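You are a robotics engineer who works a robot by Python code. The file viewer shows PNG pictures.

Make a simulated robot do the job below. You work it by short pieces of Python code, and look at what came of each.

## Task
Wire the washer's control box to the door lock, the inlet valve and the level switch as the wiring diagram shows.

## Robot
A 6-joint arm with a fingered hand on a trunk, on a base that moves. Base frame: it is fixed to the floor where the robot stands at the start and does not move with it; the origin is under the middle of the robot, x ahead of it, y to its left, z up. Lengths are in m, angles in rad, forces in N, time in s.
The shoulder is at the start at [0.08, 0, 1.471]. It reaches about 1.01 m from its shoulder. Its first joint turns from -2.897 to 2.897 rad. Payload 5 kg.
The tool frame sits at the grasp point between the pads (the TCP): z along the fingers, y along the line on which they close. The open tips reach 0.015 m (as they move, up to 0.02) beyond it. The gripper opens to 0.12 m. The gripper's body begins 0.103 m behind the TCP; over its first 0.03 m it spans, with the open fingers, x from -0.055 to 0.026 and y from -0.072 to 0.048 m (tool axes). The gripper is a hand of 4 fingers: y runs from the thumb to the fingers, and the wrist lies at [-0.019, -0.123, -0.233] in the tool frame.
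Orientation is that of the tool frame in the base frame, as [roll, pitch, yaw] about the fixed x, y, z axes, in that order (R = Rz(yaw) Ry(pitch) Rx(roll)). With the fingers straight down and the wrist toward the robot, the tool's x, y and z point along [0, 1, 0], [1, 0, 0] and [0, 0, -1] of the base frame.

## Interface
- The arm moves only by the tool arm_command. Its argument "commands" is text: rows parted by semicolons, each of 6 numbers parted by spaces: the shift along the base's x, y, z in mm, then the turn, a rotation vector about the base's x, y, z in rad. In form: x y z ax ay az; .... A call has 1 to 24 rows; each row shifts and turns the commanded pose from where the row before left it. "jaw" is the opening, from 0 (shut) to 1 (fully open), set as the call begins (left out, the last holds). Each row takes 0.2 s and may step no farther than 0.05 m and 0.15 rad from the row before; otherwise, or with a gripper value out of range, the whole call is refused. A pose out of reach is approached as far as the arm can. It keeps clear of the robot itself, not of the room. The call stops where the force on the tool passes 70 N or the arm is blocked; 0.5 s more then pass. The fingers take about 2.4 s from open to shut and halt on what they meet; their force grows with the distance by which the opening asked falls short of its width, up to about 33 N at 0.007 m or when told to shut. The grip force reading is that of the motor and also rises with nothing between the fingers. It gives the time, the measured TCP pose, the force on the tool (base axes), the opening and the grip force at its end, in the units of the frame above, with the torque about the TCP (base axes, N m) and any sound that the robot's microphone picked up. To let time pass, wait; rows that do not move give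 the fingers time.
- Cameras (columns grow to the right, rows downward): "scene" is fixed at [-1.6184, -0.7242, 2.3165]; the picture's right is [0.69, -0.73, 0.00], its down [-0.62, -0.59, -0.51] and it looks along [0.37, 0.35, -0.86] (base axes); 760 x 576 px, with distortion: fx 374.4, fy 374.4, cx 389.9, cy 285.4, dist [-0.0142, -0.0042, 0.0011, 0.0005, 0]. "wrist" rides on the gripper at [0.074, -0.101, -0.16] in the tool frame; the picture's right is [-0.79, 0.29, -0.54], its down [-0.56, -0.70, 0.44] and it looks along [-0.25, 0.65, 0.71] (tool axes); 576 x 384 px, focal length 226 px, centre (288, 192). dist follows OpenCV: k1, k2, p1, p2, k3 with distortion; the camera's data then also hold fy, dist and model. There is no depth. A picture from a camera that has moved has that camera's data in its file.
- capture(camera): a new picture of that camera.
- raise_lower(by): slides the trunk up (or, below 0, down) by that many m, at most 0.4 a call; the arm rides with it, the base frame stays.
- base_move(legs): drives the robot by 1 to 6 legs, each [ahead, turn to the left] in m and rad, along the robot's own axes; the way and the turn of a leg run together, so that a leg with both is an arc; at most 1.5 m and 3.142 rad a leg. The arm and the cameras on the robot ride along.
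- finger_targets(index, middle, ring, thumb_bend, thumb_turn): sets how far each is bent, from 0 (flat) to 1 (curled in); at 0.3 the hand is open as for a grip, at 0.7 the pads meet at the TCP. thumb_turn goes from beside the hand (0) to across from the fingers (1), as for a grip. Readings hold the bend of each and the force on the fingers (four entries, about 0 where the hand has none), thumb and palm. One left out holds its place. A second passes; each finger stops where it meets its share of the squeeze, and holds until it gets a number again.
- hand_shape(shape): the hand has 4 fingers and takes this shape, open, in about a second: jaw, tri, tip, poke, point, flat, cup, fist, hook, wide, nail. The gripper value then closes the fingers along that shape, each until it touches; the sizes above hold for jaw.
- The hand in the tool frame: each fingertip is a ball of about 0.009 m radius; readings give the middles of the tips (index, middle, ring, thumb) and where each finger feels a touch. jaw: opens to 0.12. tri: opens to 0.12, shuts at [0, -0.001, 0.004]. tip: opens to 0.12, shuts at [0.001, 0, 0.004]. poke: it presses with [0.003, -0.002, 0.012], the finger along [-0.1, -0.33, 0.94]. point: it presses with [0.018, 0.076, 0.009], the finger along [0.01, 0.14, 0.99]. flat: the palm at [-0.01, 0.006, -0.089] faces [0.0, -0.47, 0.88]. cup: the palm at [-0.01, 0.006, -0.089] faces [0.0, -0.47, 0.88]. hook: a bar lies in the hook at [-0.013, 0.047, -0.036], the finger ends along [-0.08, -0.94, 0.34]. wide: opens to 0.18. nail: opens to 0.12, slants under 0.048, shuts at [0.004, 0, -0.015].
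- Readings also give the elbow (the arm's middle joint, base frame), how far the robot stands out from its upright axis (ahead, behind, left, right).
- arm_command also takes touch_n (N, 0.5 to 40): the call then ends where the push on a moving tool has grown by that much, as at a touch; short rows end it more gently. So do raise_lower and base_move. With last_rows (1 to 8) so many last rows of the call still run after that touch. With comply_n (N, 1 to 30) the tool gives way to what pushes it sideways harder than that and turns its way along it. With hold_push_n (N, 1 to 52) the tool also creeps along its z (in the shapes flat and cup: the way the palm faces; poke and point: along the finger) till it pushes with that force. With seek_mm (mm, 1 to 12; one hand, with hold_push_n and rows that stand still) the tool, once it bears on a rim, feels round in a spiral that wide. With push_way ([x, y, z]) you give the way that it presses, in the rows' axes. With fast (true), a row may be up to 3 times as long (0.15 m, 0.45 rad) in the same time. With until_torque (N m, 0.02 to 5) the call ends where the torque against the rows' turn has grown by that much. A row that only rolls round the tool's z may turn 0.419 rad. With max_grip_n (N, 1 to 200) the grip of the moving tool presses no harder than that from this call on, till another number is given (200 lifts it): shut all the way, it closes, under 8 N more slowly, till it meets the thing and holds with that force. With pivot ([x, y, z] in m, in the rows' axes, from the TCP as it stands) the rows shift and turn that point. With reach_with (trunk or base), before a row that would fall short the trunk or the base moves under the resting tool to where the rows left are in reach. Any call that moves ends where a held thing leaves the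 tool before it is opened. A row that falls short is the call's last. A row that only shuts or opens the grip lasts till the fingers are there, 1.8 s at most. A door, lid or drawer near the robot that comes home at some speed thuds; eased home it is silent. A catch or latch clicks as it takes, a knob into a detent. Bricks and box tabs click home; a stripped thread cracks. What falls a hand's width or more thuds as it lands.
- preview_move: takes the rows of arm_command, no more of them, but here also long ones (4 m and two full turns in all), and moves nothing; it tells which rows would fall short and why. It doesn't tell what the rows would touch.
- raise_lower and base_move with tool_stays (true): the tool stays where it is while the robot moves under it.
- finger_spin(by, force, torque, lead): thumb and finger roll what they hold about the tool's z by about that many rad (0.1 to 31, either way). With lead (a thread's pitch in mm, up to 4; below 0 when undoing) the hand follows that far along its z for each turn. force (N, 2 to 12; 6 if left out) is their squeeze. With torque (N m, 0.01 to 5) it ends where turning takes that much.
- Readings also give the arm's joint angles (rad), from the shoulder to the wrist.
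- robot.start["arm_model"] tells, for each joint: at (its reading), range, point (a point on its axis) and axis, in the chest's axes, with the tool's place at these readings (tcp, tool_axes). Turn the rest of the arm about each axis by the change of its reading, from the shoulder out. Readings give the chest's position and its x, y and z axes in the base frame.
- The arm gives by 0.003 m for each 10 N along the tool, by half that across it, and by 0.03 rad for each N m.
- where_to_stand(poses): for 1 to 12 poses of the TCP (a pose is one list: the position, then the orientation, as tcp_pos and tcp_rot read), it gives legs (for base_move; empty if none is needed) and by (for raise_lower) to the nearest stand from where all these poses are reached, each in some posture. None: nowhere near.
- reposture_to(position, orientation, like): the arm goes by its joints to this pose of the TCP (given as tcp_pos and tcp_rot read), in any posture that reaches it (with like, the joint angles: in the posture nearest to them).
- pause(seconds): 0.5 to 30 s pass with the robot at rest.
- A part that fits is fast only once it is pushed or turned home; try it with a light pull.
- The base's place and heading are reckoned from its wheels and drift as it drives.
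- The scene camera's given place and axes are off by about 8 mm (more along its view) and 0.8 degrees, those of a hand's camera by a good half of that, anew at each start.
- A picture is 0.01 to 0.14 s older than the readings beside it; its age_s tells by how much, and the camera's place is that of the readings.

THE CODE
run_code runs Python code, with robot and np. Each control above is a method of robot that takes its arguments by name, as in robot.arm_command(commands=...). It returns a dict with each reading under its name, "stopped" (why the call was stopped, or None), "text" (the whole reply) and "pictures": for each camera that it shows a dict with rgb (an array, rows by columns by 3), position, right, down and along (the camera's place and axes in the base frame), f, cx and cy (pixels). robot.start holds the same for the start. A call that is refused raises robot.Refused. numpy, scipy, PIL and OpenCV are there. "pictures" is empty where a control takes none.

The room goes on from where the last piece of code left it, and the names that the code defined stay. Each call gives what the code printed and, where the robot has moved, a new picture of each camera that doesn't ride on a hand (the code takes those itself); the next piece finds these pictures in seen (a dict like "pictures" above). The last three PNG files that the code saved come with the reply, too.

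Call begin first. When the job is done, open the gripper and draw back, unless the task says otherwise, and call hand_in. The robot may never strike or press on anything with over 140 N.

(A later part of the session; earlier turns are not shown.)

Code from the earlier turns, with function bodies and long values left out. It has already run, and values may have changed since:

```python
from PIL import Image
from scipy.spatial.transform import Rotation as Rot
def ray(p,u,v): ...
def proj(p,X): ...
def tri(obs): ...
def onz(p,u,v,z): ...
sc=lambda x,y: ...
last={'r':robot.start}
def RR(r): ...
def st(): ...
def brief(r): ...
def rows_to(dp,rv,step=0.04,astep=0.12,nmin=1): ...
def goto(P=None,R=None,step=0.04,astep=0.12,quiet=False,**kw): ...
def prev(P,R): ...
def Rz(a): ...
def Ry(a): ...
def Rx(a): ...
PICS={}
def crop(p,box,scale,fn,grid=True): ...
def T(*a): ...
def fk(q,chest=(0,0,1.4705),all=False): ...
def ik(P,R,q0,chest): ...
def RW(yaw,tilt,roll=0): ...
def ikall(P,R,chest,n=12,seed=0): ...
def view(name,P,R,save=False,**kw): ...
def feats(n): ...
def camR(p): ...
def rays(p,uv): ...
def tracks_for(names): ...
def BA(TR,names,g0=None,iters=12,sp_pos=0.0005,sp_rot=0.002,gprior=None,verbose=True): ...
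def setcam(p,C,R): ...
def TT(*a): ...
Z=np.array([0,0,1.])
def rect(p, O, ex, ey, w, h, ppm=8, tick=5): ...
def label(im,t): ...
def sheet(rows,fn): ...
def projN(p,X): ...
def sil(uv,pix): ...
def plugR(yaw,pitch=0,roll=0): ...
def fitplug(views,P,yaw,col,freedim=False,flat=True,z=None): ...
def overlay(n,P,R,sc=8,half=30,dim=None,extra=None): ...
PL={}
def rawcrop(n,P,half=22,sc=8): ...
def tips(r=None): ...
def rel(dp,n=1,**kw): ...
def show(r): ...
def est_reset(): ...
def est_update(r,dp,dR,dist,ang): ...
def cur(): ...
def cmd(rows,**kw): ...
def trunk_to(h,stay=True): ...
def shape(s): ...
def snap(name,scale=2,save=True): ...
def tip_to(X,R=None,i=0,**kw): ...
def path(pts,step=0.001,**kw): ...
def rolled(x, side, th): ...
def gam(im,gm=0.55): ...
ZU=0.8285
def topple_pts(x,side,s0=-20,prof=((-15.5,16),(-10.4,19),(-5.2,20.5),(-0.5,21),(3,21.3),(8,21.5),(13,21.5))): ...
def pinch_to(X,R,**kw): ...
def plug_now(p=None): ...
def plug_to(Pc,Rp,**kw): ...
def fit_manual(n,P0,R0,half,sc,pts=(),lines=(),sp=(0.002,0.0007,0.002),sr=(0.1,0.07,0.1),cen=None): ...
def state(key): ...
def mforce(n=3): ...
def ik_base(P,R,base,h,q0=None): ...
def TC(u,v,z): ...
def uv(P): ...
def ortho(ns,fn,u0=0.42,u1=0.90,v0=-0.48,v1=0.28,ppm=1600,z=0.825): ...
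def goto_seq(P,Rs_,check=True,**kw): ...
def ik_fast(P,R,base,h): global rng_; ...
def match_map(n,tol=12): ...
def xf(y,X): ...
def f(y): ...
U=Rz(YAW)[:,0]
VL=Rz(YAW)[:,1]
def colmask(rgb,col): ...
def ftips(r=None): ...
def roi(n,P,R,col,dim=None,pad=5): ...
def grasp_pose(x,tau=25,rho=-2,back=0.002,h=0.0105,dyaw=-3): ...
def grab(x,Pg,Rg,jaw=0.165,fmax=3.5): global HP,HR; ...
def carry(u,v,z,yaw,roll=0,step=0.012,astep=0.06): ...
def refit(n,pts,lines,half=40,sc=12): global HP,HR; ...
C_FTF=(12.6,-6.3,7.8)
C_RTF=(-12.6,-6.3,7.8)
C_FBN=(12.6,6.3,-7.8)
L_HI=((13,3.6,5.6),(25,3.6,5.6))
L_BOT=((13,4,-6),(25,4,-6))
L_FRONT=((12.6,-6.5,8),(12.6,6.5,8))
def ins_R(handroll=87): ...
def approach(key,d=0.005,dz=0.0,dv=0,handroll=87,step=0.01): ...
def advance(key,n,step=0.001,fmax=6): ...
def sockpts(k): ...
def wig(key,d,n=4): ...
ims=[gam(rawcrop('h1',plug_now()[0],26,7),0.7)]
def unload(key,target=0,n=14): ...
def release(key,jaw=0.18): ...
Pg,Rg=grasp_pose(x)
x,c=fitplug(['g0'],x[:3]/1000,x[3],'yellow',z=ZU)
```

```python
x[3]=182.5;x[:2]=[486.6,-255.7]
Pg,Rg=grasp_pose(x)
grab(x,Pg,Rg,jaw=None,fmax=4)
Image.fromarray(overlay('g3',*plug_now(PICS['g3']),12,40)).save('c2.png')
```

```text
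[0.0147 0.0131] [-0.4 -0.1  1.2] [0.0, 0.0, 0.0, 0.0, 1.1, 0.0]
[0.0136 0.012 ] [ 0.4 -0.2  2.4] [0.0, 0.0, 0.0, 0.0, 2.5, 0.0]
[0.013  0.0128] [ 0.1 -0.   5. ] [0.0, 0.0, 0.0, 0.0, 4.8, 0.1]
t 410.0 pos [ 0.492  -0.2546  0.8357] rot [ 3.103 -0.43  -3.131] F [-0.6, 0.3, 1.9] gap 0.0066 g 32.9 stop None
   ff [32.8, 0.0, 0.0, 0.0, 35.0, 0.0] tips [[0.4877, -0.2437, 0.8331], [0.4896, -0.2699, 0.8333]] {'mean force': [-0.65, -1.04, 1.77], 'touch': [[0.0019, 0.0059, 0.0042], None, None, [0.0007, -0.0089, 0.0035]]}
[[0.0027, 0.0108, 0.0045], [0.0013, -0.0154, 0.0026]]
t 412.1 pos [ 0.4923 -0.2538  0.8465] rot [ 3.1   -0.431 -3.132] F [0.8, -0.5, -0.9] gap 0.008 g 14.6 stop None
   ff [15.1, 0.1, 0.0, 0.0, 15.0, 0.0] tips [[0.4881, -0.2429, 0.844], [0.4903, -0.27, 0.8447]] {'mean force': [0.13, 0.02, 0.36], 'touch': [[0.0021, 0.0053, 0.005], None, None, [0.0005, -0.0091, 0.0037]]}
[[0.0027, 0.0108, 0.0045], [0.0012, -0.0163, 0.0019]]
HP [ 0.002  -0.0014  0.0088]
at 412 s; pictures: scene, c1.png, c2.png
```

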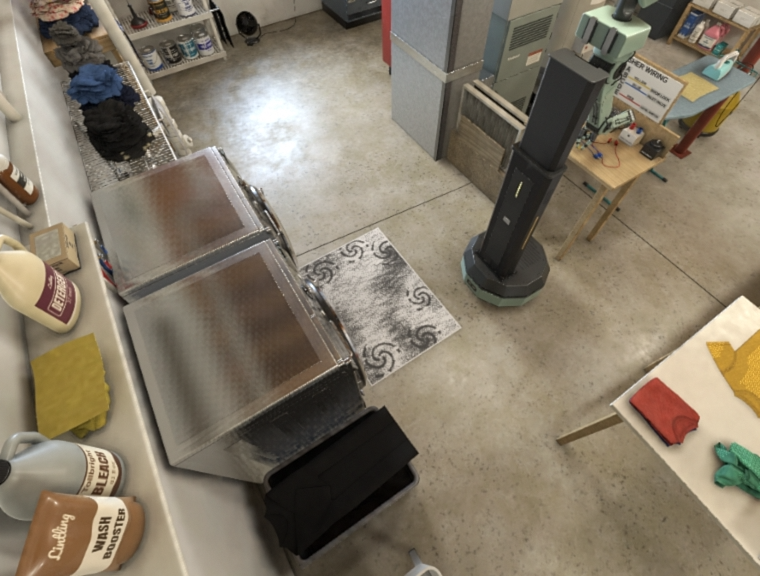

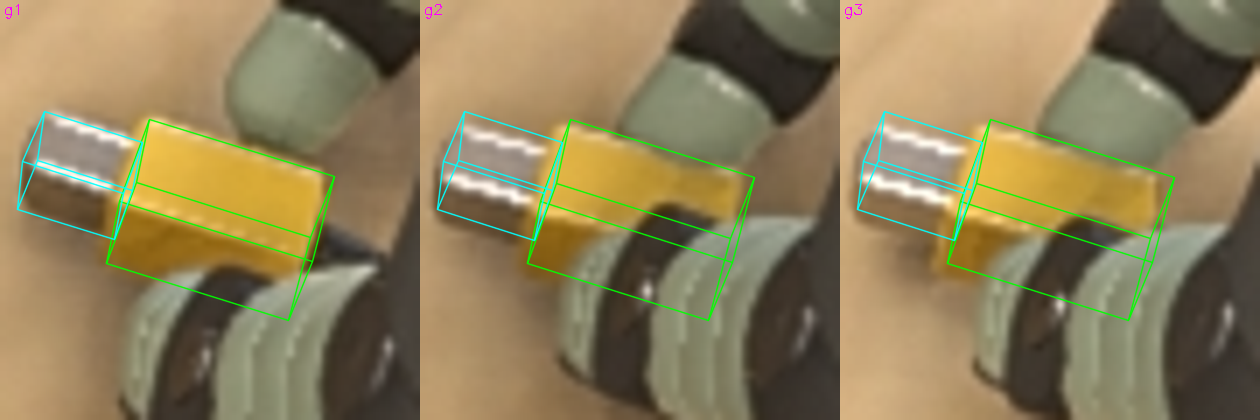

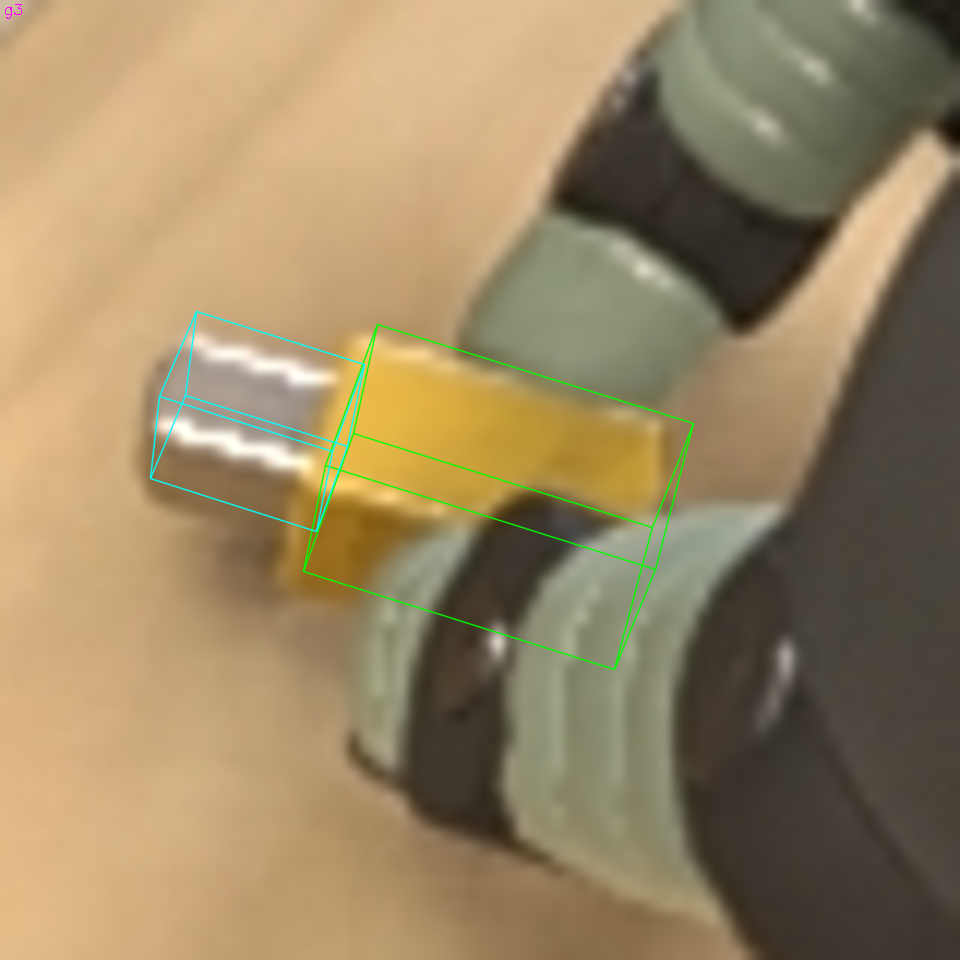

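```python
L_HIF=((13,-3.6,5.6),(25,-3.6,5.6));L_BHI=((-12,6.1,7.6),(12,6.1,7.6))
im=refit('g3',[(C_FTF,(348,336)),(C_RTF,(665,420)),(C_FBN,(282,588))],[(*L_HI,(160,422)),(*L_HI,(300,463)),(*L_HIF,(200,340)),(*L_HIF,(325,378)),(*L_BOT,(165,507)),(*L_BHI,(335,492)),(*L_BHI,(420,513)),(*L_FRONT,(303,480))])
Image.fromarray(im).save('c1.png')
carry(0.50,-0.07,0.845,165)
carry(0.505,0.03,0.845,125)
trunk_to(1.43)
carry(0.53,0.09,0.848,85)
snap('c2');print(mforce())
carry(0.58,0.11,0.86,40)
snap('c3');print(mforce())
```

```text
d [1.4  0.04 0.62] [-1.3 -0.1  2.6] res [0.2 0.3 0.6 0.9 0.1 1.4 0.2 0.4 1.1 0.4 0.1 0.8 0.3 0.2]
HP [ 0.0035 -0.0028  0.0088] hand rel plug (roll,-tilt,yaw) [ -0.7 -24.5  -5.5]
t 414.7 pos [ 0.478  -0.1839  0.8516] rot [ 3.127 -0.435  2.557] F [-0.1, 0.6, 0.6] gap 0.0091 g 15.0 stop None
   q [-0.11  0.13  0.    1.4   0.77 -1.58 -0.99] elbow [0.1684, -0.3088, 1.1035]
t 417.5 pos [ 0.5038 -0.0912  0.8516] rot [ 3.132 -0.428  1.859] F [0.2, 0.7, 0.0] gap 0.0091 g 14.5 stop None
   q [-0.42 -0.09  0.    1.66  0.5  -0.96 -0.13] elbow [0.0782, -0.2917, 1.0959]
chest [0.0024, -0.2753, 1.4335] None
t 421.8 pos [ 0.5355 -0.0414  0.8536] rot [ 3.123 -0.423  1.165] F [0.4, -0.4, -0.7] gap 0.0085 g 14.7 stop None
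   q [-0.84 -0.06  0.    1.83 -0.4  -1.11  1.21] elbow [0.0927, -0.2866, 1.0266]
[0.0271 0.3659 0.    ]
t 425.7 pos [ 0.5853 -0.0285  0.8667] rot [ 3.129 -0.43   0.376] F [0.1, 0.1, -0.2] gap 0.0085 g 14.9 stop None
   q [-1.01  0.28  0.    1.45 -0.76 -1.61  2.03] elbow [0.1876, -0.194, 1.0499]
[ 0.016  -0.0681 -0.14  ]
at 426 s; pictures: scene, c1.png, c2.png, c3.png
```

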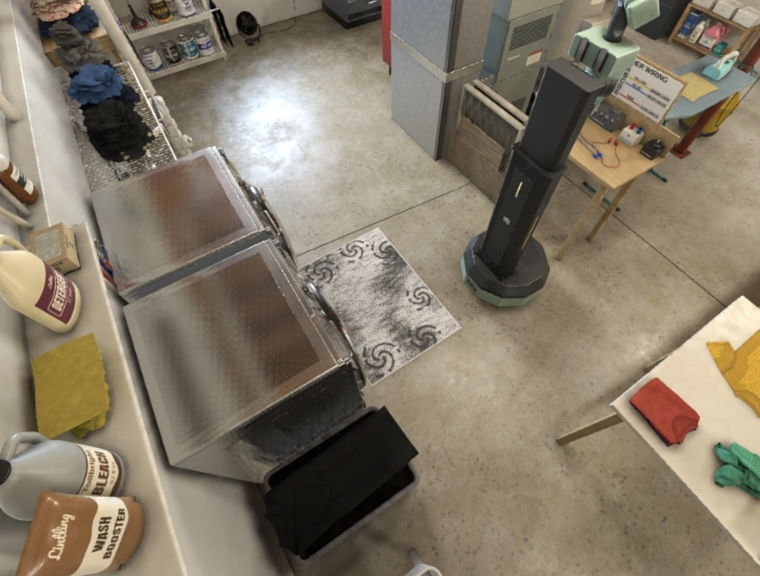

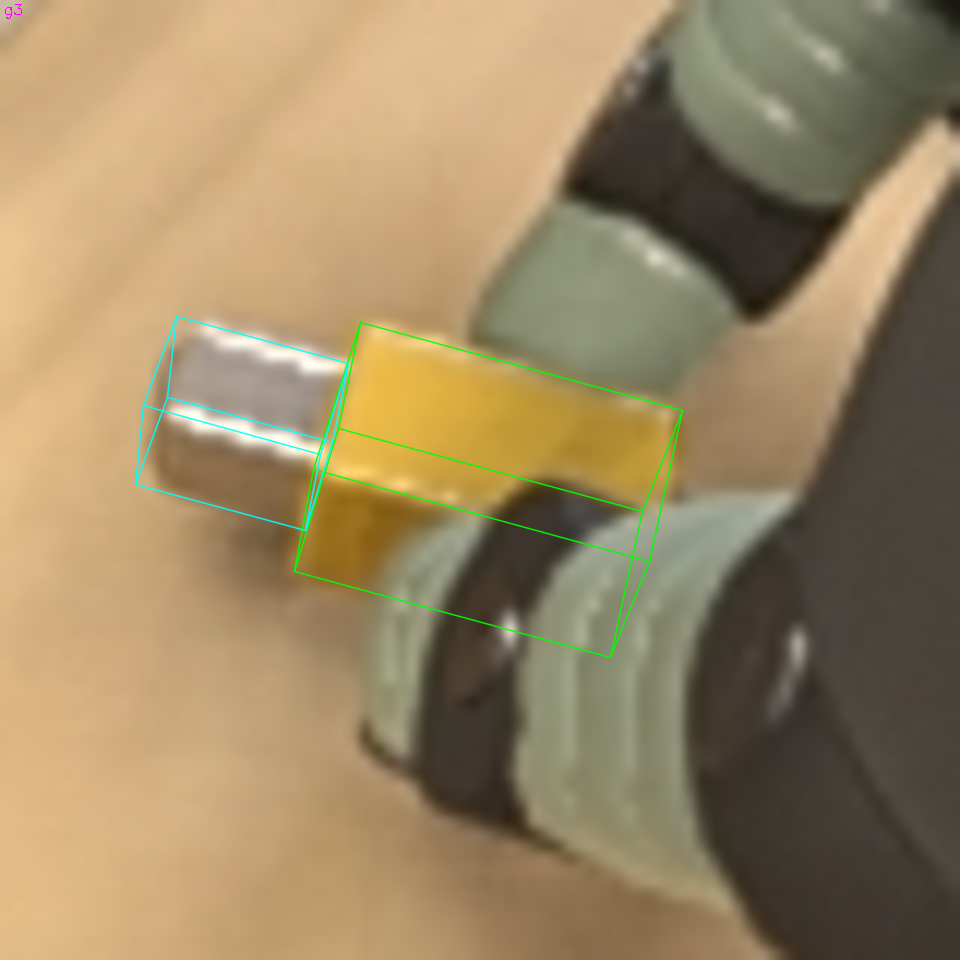

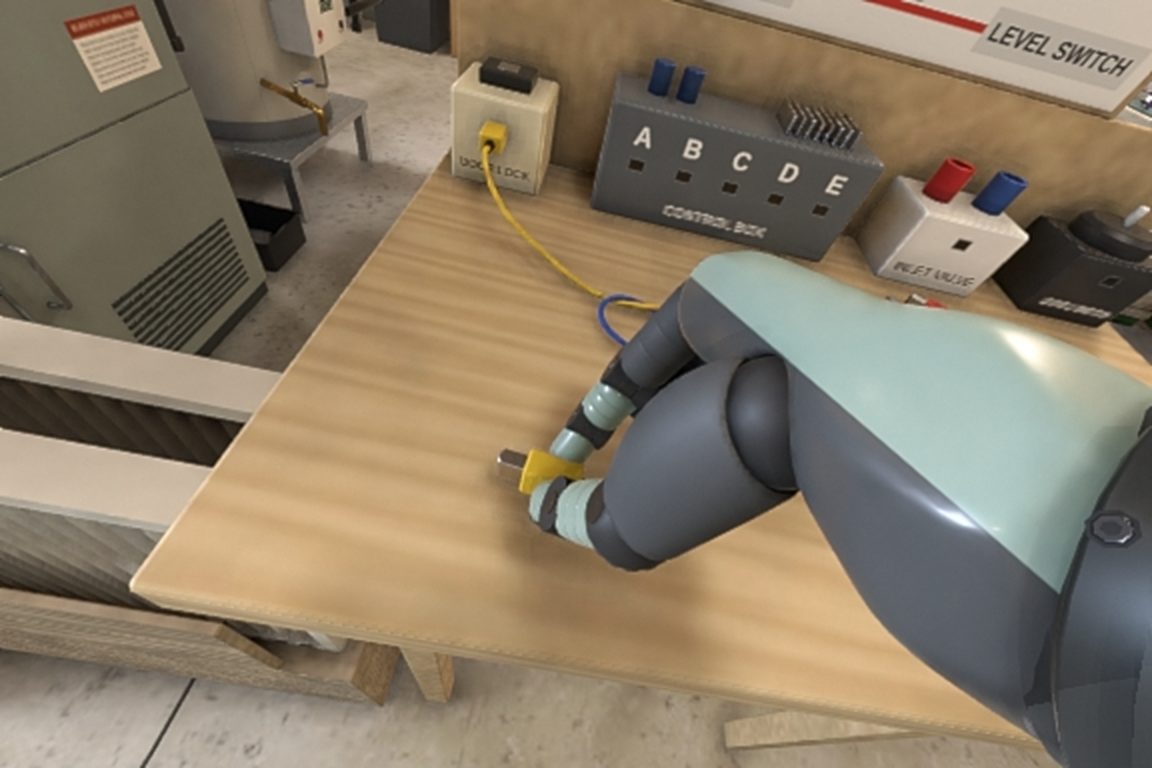

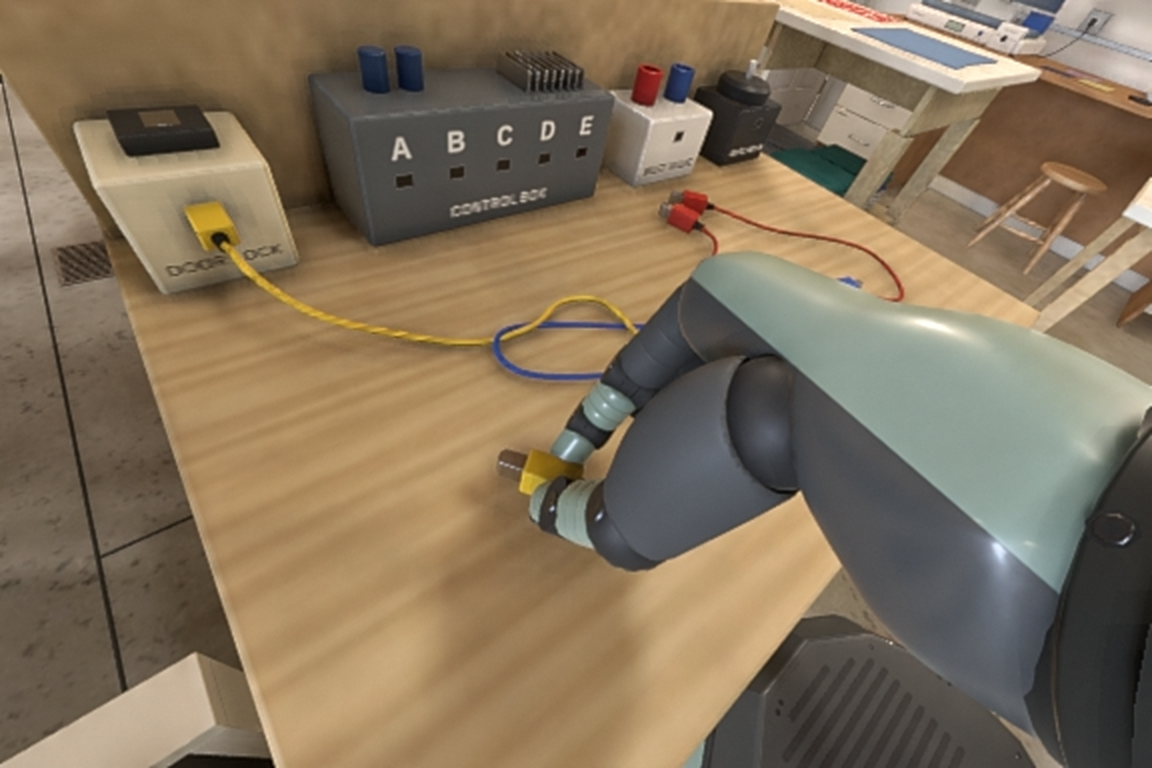

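```python
trunk_to(1.37)
carry(0.65,0.07,0.895,15,45)
carry(0.73,0.025,0.895,0,88);snap('c2');print(mforce())
approach('B',0.03,0.014);approach('B',0.006,0.008,step=0.006)
for i in range(4):
    rel([0,0,-0.0018]);F=mforce(2);print(state('B').round(1),F.round(1),last['r']['finger forces'])
snap('h0')
Image.fromarray(overlay('h0',*plug_now(),12,40,extra=sockpts('B'))).save('c1.png')
```

```text
chest [0.0024, -0.2749, 1.3675] None
t 431.5 pos [ 0.641  -0.0882  0.8981] rot [-2.347 -0.234 -0.342] F [0.6, -0.5, -0.4] gap 0.0085 g 14.7 stop None
   q [-0.58  0.35  0.    1.75 -0.03 -1.82  2.21] elbow [0.2463, -0.239, 1.0001]
t 434.7 pos [ 0.7089 -0.1463  0.892 ] rot [-1.653  0.069 -0.668] F [-0.2, 0.0, 0.8] gap 0.0086 g 14.8 stop None
   q [-0.2   0.27  0.    1.56  0.71 -1.35  2.24] elbow [0.2255, -0.2985, 0.9844]
[0.2194 0.072  0.3   ]
t 437.5 pos [ 0.7457 -0.1609  0.8826] rot [-1.654  0.068 -0.664] F [0.2, -0.1, -1.0] gap 0.0086 g 14.9 stop None
   q [-0.18  0.36  0.    1.38  0.73 -1.31  2.17] elbow [0.2633, -0.3046, 1.0016]
t 438.9 pos [ 0.7704 -0.1647  0.8764] rot [-1.653  0.068 -0.658] F [0.1, -0.2, -0.2] gap 0.0086 g 15.2 stop None
   q [-0.17  0.44  0.    1.25  0.74 -1.28  2.11] elbow [0.2867, -0.3128, 1.0177]
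[-6.  -0.2  6.1] [-0.2 -0.1 -0.1] [14.2, 0.1, 0.0, 0.1, 13.8, 0.0]
[-5.8 -0.2  4.3] [ 0.1  0.3 -0.2] [13.9, 0.0, 0.1, 0.0, 13.8, 0.1]
[-5.7  0.2  2.8] [ 0.  -0.  -0.3] [14.0, 0.1, 0.0, 0.0, 13.8, 0.1]
[-5.8  0.2  0.7] [-0.4 -0.2 -0.1] [14.0, 0.0, 0.0, 0.1, 13.9, 0.0]
at 443 s; pictures: scene, c2.png, h0.png, c1.png
```

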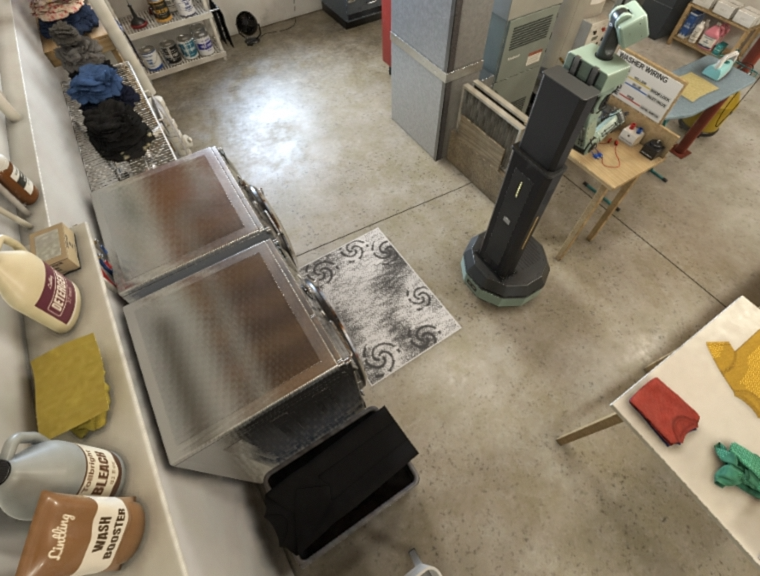

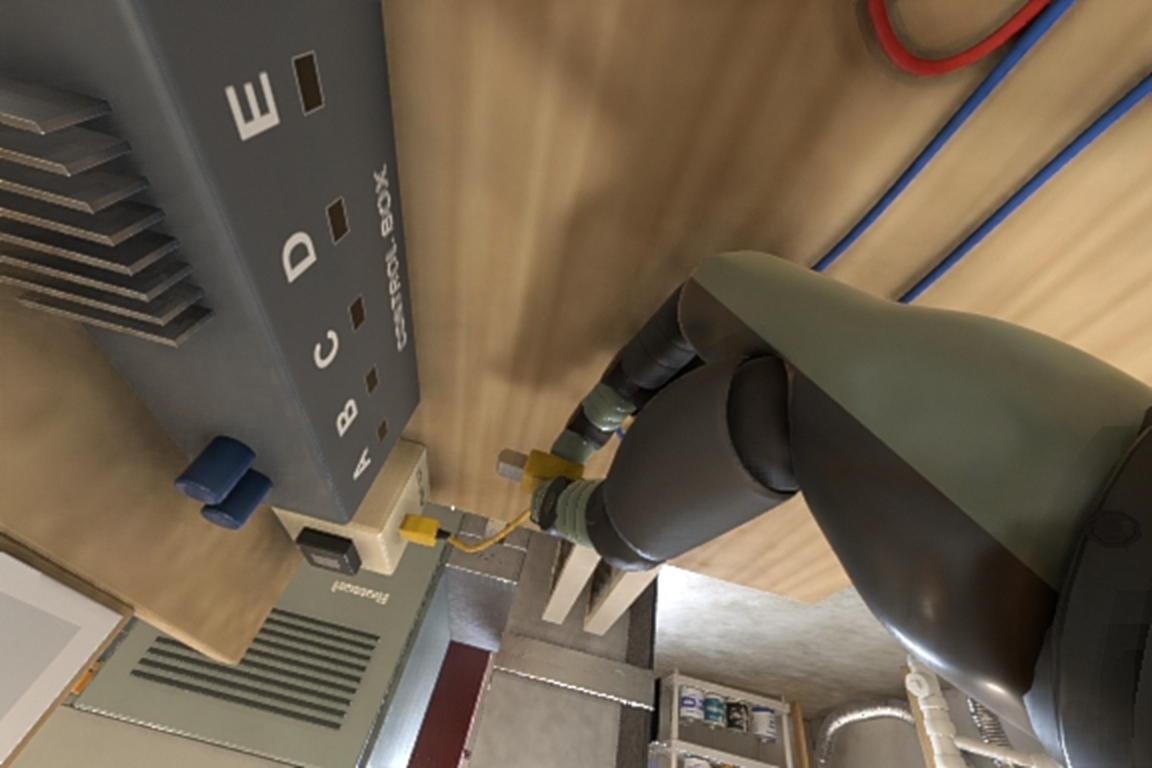

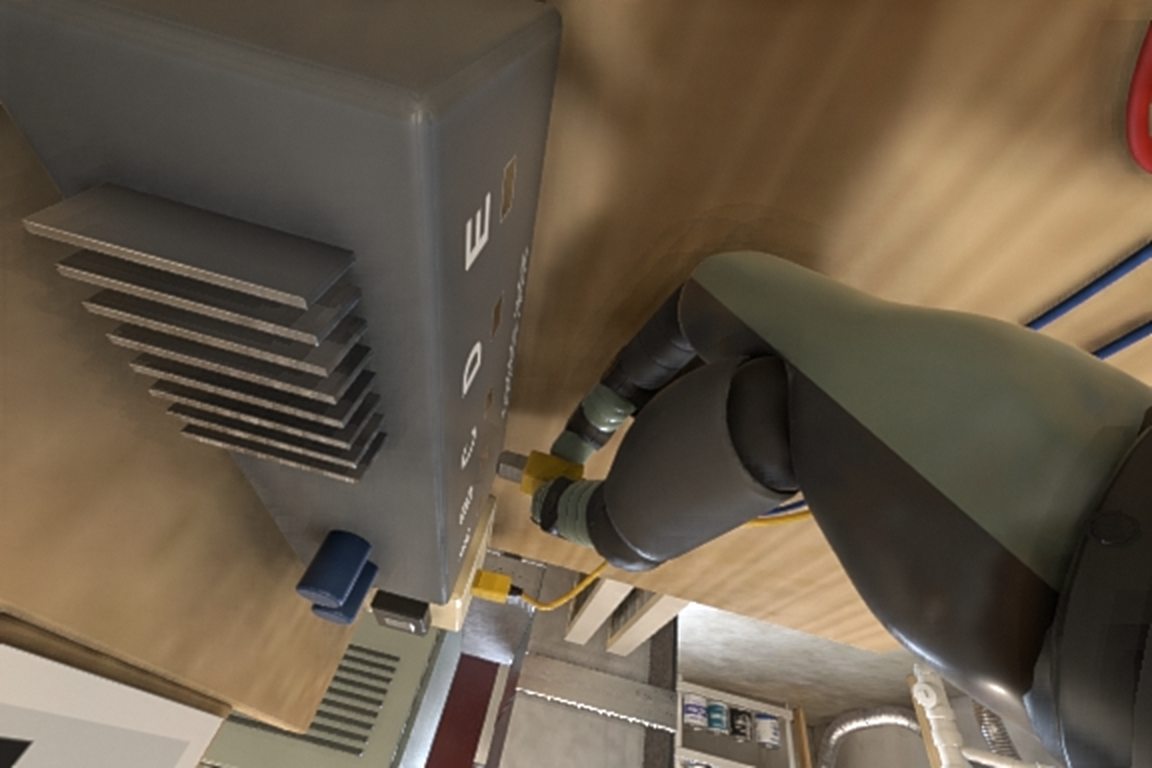

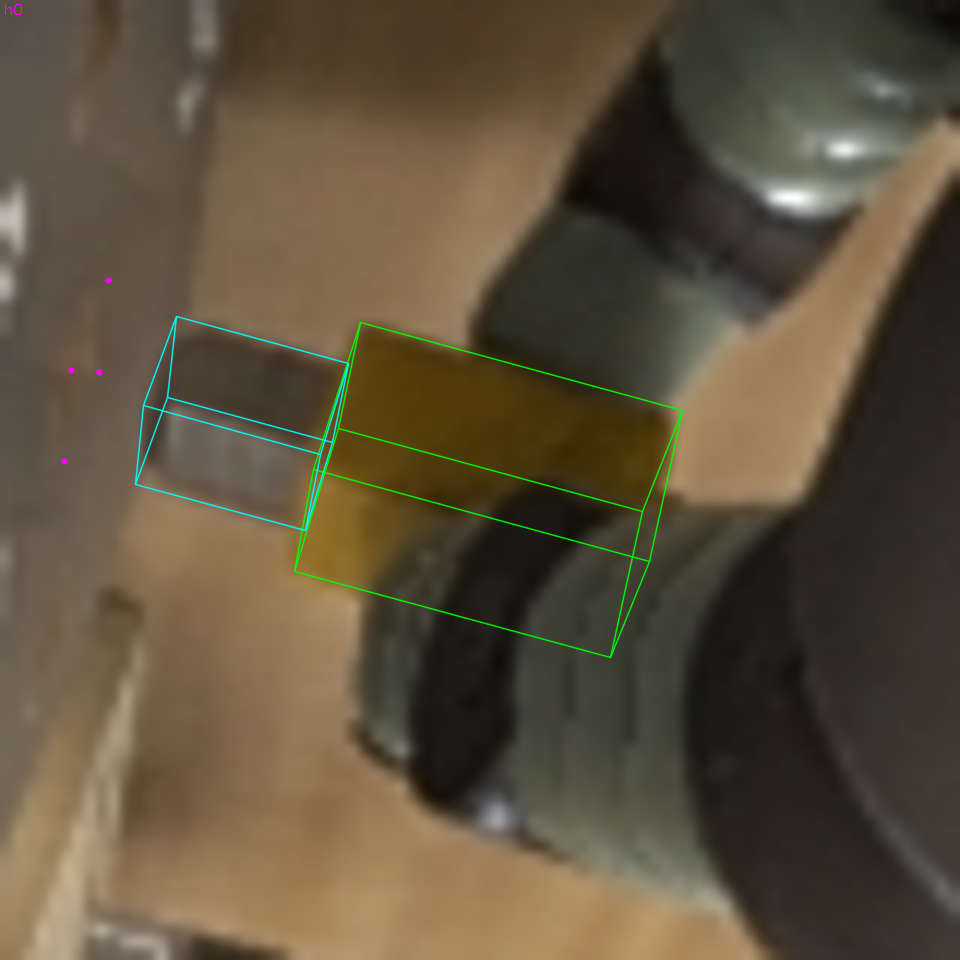

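```python
SNAP={'n':0}
_ac=robot.arm_command
def cmd(rows,**kw):
    for i in range(0,len(rows),24):
        ch=rows[i:i+24];A=np.array([[float(x) for x in s.split()] for s in ch])
        r=robot.arm_command(commands='; '.join(ch),**kw); last['r']=r
        dR=np.eye(3)
        for a in A: dR=Rot.from_rotvec(a[3:]).as_matrix()@dR
        est_update(r,A[:,:3].sum(0)/1000,dR,np.linalg.norm(A[:,:3],axis=1).sum()/1000,np.linalg.norm(A[:,3:],axis=1).sum())
        if 'hold_push_n' in kw or 'comply_n' in kw: est_reset()
        for l in r['text'].split('\n'):
            if any(w in l.lower() for w in ('sound','click','thud','reach','heard','short','felt','seek','left the')) and not l.startswith('trunk'): print('  >>',l)
            if 'heard' in l and 'snap' in l: SNAP['n']+=1
        if r['stopped']: print('STOPPED',r['stopped']); break
    return r
def insert(key,n=28,fmax=15,rim=6):
    s0=SNAP['n'];F=np.zeros(3)
    for i in range(n):
        a=max(0,-F[0]);dep=state(key)[0]
        dv=np.clip((F[1]+0.30*a)/3,-.5,.5) if a>2 else 0
        dz=np.clip((F[2]+0.10*a)/3,-.5,.5) if a>2 else 0
        du=1.0 if a<fmax-2 else 0.3
        rel((U*du+VL*dv+Z*dz)/1000);F=mforce(3);r=last['r']
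        print(state(key).round(1),F.round(1),r['grasp_force'],r['finger forces'][1:3],r['finger forces'][5])
        if SNAP['n']>s0: print('snapped');break
        if -F[0]>fmax or (-F[0]>rim and state(key)[0]<6): print('blocked');break
    snap('h1',save=False)
    sheet([[overlay('h1',*plug_now(),8,34,extra=sockpts(key)),gam(rawcrop('h1',plug_now()[0],34,8),0.7)]],'c1.png')
rel(U*0.004,3)
insert('B')
```

```text
[-0.4  0.3  0.7] [-0.1 -0.  -0.7] 14.6 [0.0, 0.0] 0.1
[0.2 0.8 0.9] [-0.   0.3 -0.6] 14.4 [0.0, 0.0] 0.0
[0.8 0.8 0.9] [-0.7  0.  -0.2] 14.6 [0.1, 0.0] 0.0
[1.5 0.4 0.9] [-2.6 -0.5 -0.6] 32.9 [0.0, 0.1] 0.0
[1.9 0.3 0.7] [-3.8 -0.7 -0. ] 32.8 [0.0, 0.0] 0.1
[2.6 0.5 0.3] [-6.7 -1.  -0.5] 33.2 [0.0, 0.0] 0.0
blocked
at 452 s; pictures: scene, c1.png
```

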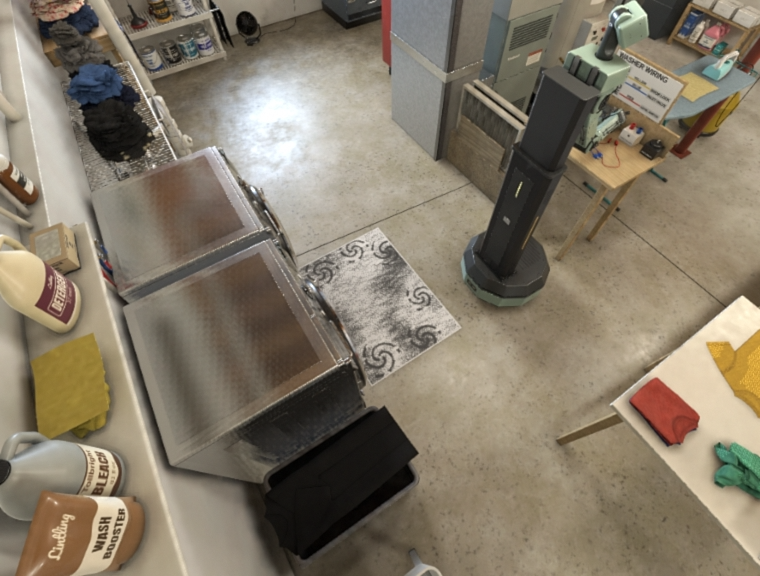

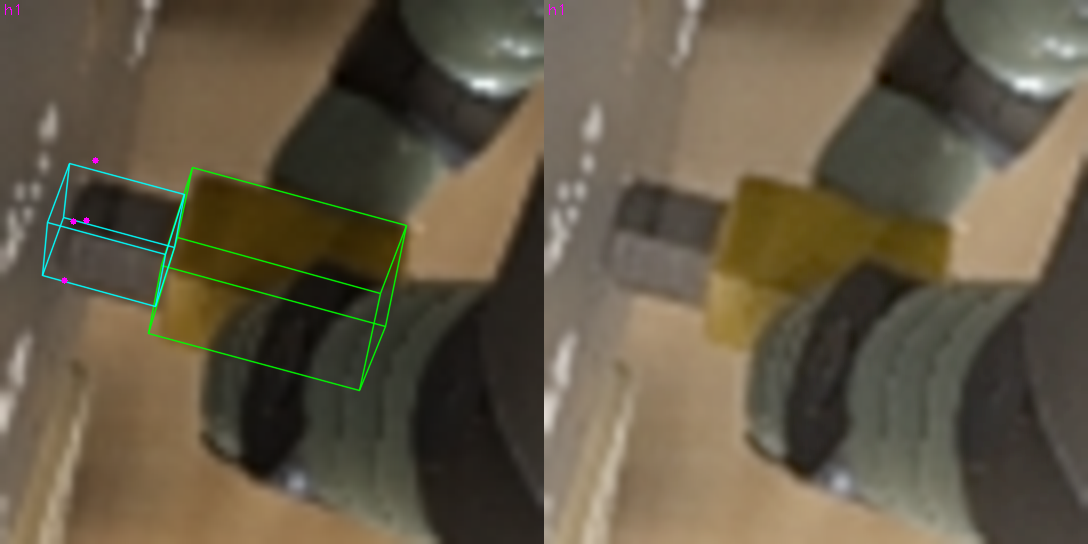

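```python
def to_state(key,s,step=0.002):
    d=(np.array(s,float)-state(key))/1000
    dp=U*d[0]+VL*d[1]+Z*d[2];return cmd(rows_to(dp,np.zeros(3),step))
def probe(key,cands,d0=-1.5,dgood=4.0):
    for v,z in cands:
        s=state(key);to_state(key,(d0,s[1],s[2]));to_state(key,(d0,v,z));mforce(1);to_state(key,(d0+1.5,v,z))
        for i in range(8):
            rel(U*0.001);F=mforce(2)
            if F[0]<-3 or state(key)[0]>dgood+0.5: break
        s=state(key);free=s[0]+F[0]/3.0
        print((v,z),s.round(1),F.round(1),'free depth',round(free,1),last['r']['finger forces'][1:3])
        if free>2.6: return True
    return False
ok=probe('B',[(-0.5,-0.4),(-1.7,0.2),(0.5,-0.8),(-1.5,-1.2),(-0.5,1.5),(1.7,0)])
if ok: insert('B')
```

```text
(-0.5, -0.4) [ 5.  -1.1  0.5] [-2.1 -0.5  0.8] free depth 4.3 [0.1, 0.1]
[ 6.2 -0.9  0.5] [-3.2 -0.5  1.4] 32.5 [0.0, 0.1] 0.0
[ 7.3 -0.9  1.1] [-3.4 -0.8  1.2] 32.8 [0.1, 0.0] 0.0
[ 8.1 -1.   1.6] [-3.  -0.4  0.4] 33.4 [0.1, 0.0] 0.0
[ 8.6 -0.7  1.4] [-4.  -0.8  1.2] 33.1 [0.1, 0.0] 0.1
[ 9.1 -0.6  1.5] [-5.4 -0.9  0.8] 33.6 [0.0, 0.1] 0.0
[ 9.4 -0.5  1.5] [-5.7 -1.2  0.6] 32.6 [0.1, 0.0] 0.0
[ 9.6 -0.7  2. ] [-6.7 -1.6 -0.5] 33.0 [0.0, 0.0] 0.0
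[10.  -0.8  2.1] [-8.5 -1.8 -0. ] 33.0 [0.0, 0.0] 0.0
[10.5 -0.7  2.3] [-10.4  -2.4  -1.1] 32.9 [0.0, 0.1] 0.0
[11.  -0.7  2. ] [-11.5  -2.7   0.2] 33.5 [0.0, 0.0] 0.0
[11.7 -0.1  1.6] [-12.7  -3.7  -0. ] 33.8 [0.0, 0.0] 0.1
  >> heard: snap
[13.2 -0.3  2.3] [-8.9 -2.1 -1.2] 33.0 [0.1, 0.0] 0.1
snapped
at 475 s; pictures: scene, c1.png
```

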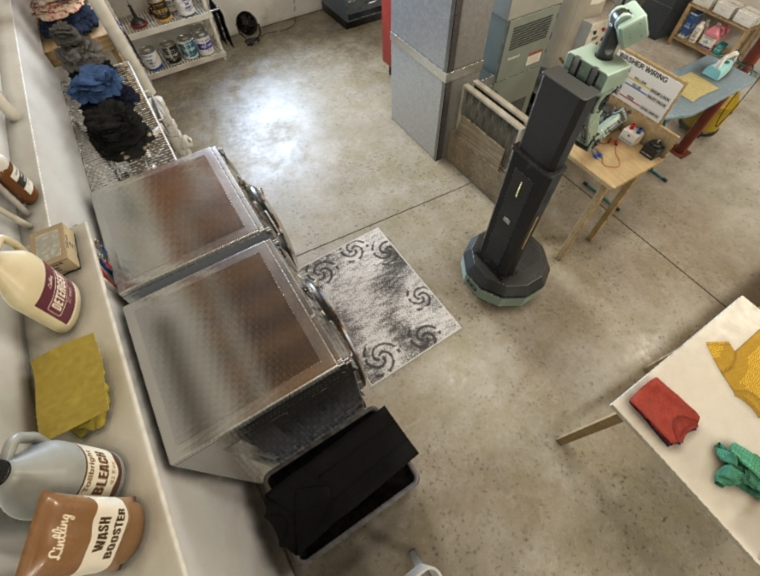

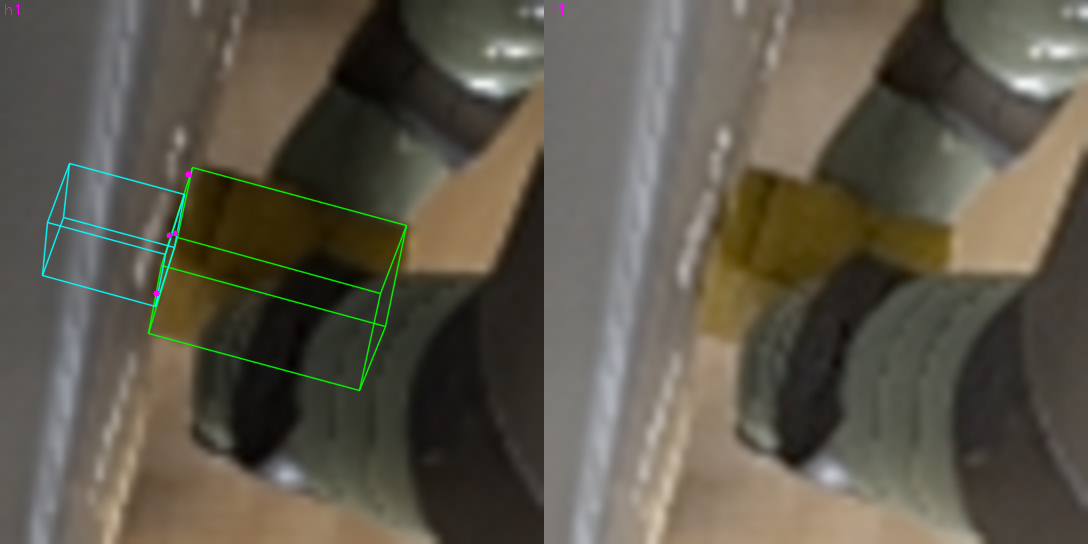

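```python
def finish(key):
    for i in range(4):
        F=wig(key,(0.8,0,0),3)
        if F[0]<-11: break
    unload(key,3.0)
    release(key)
finish('B')
snap('c2')
goto_seq(TC(0.68,-0.06,0.98),[RW(15,20,45),RW(65,5,0)]);st();snap('o3')
view('o4',TC(0.56,-0.02,0.98),RW(70,10))
view('o2',TC(0.58,-0.2,0.98),RW(55,8))
view('o1',TC(0.64,-0.36,0.98),RW(35,5))
ortho(['o1','o2','o3','o4'],'c1.png')
```

```text
(0.8, 0, 0) [14.  -0.3  2.5] [-10.   -2.9  -0.9] [34.2, 0.0, 0.0, 0.0, 32.7, 0.0]
(0.8, 0, 0) [14.7 -0.3  2.3] [-10.7  -2.9  -1.2] [34.2, 0.1, 0.0, 0.1, 32.6, 0.0]
(0.8, 0, 0) [15.2 -0.3  2.1] [-12.1  -2.9  -1.3] [34.2, 0.1, 0.0, 0.0, 32.7, 0.0]
[15.1 -0.3  2.1] [-12.5  -2.5  -1.4] 33.1
[14.  -0.8  1.7] [-10.1  -1.7  -1.2] 32.4
[13.3 -0.9  1.6] [-7.2 -1.  -0.2] 32.9
[12.8 -0.9  1.6] [-3.7 -0.6 -0.4] 32.9
[12.5 -0.9  1. ] [-1.3  0.1 -2. ] 33.0
[12.1 -0.8  0.4] [ 2.2  0.5 -0.8] 33.0
[12.5 -0.6  0.2] [ 3.5  0.6 -0.4] 32.6
[12.8 -0.6  0.3] [3.3 0.3 0.1] 32.6
[13.6 -0.4  0.5] [ 1.3 -2.2 -1.7] 33.4
[13.5 -0.6  0.5] [-0.2 -1.8 -0.4] 15.3
[14.  -0.8  0.9] [-2.1  0.3 -0. ] 18.0
[13.4 -0.7  0.9] [ 0.9 -1.1 -0.1] 30.8
[13.9 -1.4  0.7] [-0.   0.8 -1.5] 14.9
open [ 0.  -0.1 -0.4] [0.1, 0.0, 0.0, 0.0, 0.1, 0.1] 0.021
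[ 0.2 -0.  -0.1] [0.0, 0.1, 0.0, 0.1, 0.0, 0.1]
[-0.1 -0.1 -0.1] [0.1, 0.1, 0.0, 0.0, 0.1, 0.0]
[-0.1  0.3 -0.1] [0.1, 0.0, 0.0, 0.1, 0.0, 0.1]
[-0.  -0.4  0.1] [0.0, 0.0, 0.0, 0.0, 0.0, 0.0]
t 511.3 pos [ 0.6486 -0.2151  0.9791] rot [ 3.134 -0.088  1.14 ] F [-0.8, 0.5, -0.5] gap 0.021 g 0.1 stop None
   q [-0.46  0.35  0.    1.98 -0.32 -1.74  0.52] elbow [0.2538, -0.2555, 1.0019]
o4 [ 0.5396 -0.1465  0.9811] [-0.64  0.16  0.    2.28 -0.32 -1.83  0.62] 1.3682
o2 [ 0.5188 -0.3284  0.9794] [-0.23  0.07  0.    2.4  -0.26 -1.85  0.49] 1.3682
o1 [ 0.5428 -0.4966  0.9799] [ 0.09  0.22  0.    2.2  -0.31 -1.82  0.49] 1.3682
at 519 s; pictures: scene, c2.png, o3.png, c1.png
```

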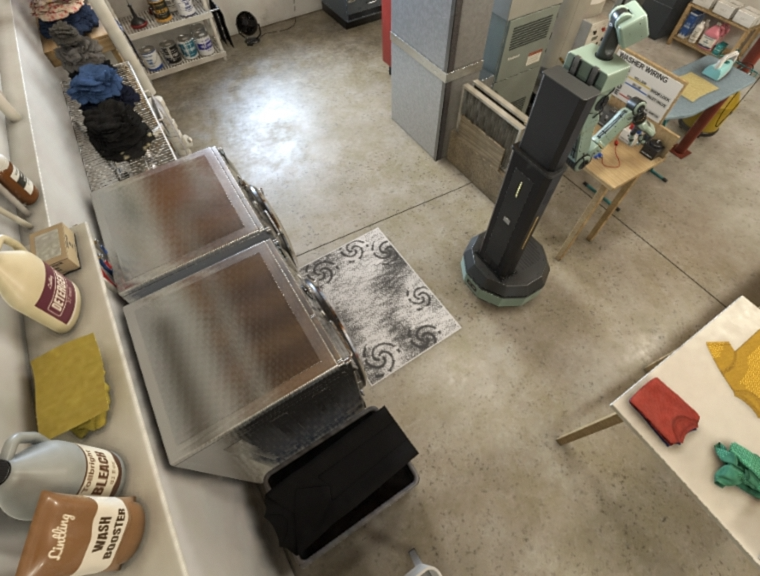

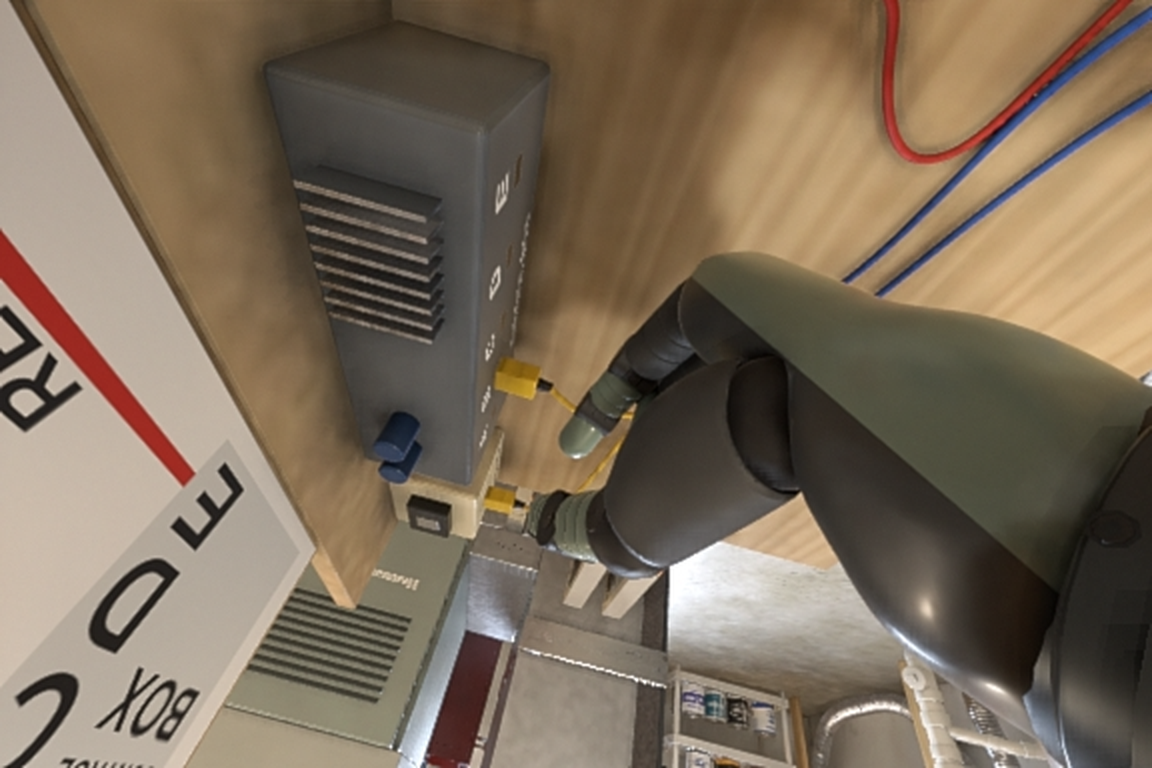

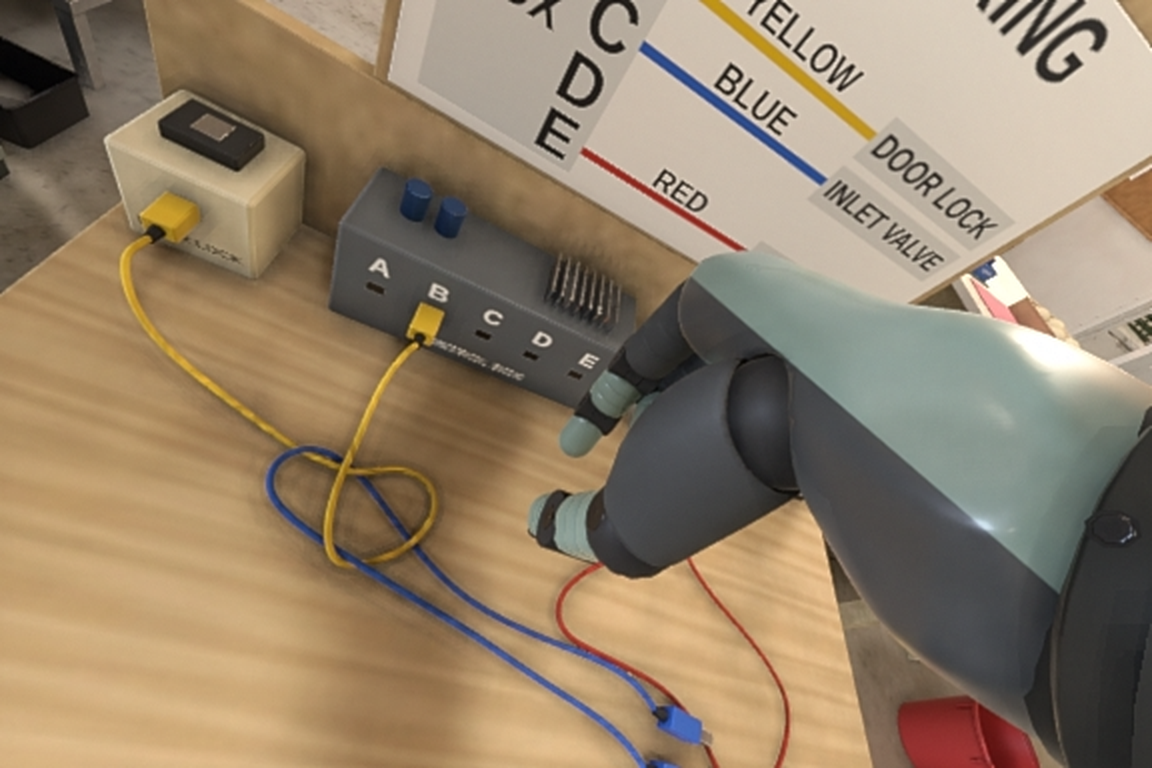

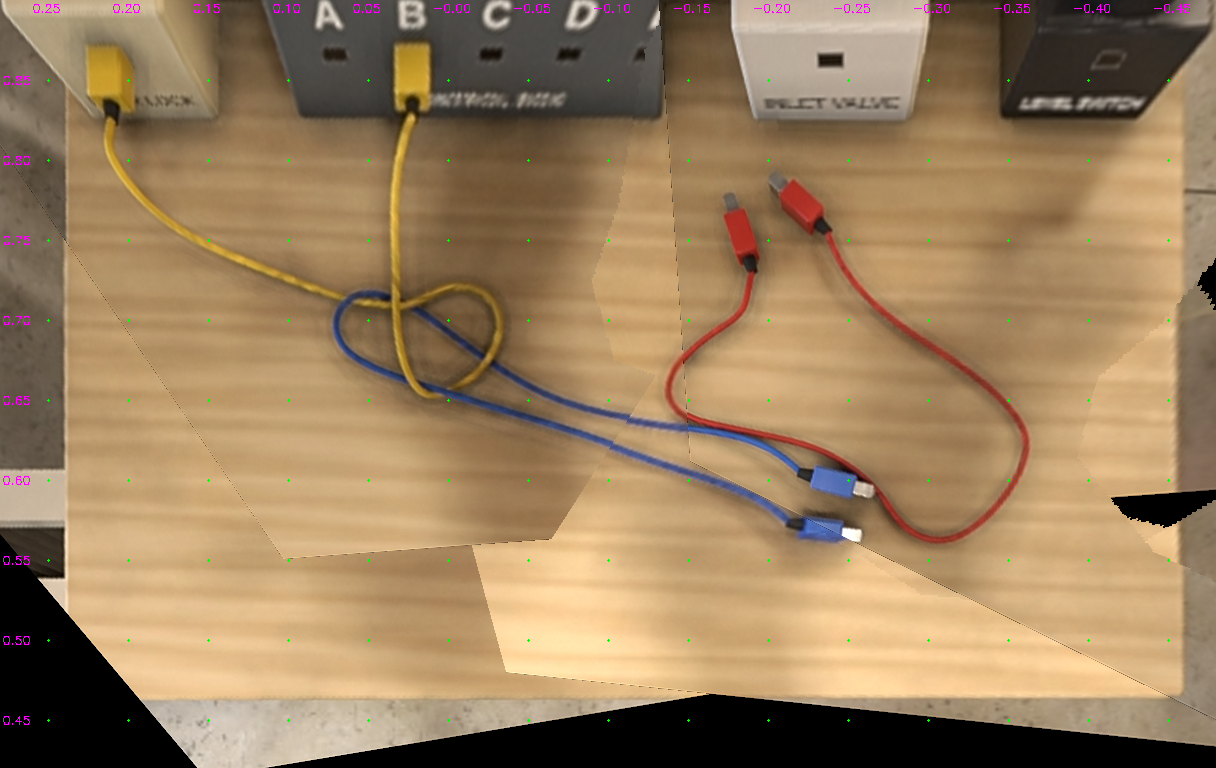

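```python
goto_seq(TC(0.58,-0.28,0.93),[RW(64,5)])
trunk_to(1.45)
view('e1',TC(0.585,-0.30,0.88),RW(64,5),True)
for k,P in (('b1',TC(0.57,-0.233,ZU)),('b2',TC(0.60,-0.243,ZU))):
    x,c=fitplug(['e1'],P,-112,'blue',z=ZU);print(k,x,c,uv(x[:3]/1000));PL[k]=x
sheet([[overlay('e1',PL[k][:3]/1000,plugR(PL[k][3]),8,34) for k in ('b1','b2')]],'c1.png')
```

```text
t 520.4 pos [ 0.4993 -0.4055  0.9316] rot [ 3.138 -0.087  1.122] F [-0.4, -0.2, -0.3] gap 0.0207 g 0.0 stop None
   q [ 0.06 -0.03  0.    2.33 -0.02 -1.65  0.17] elbow [0.105, -0.3035, 0.9627]
chest [0.0024, -0.2749, 1.4477] None
e1 [ 0.4996 -0.4265  0.8799] [ 0.12 -0.15  0.    2.04  0.02 -1.24  0.11] 1.4477
b1 [ 501.0411 -356.9528  828.5    -110.274     0.        0.       25.2      13.       16.    ] 19.31435581473701 [ 0.5693 -0.2331  0.8285]
b2 [ 528.4329 -371.4036  828.5    -117.3517    0.        0.       25.2      13.       16.    ] 14.228645959135843 [ 0.5993 -0.2409  0.8285]
at 523 s; pictures: scene, e1.png, c1.png
```

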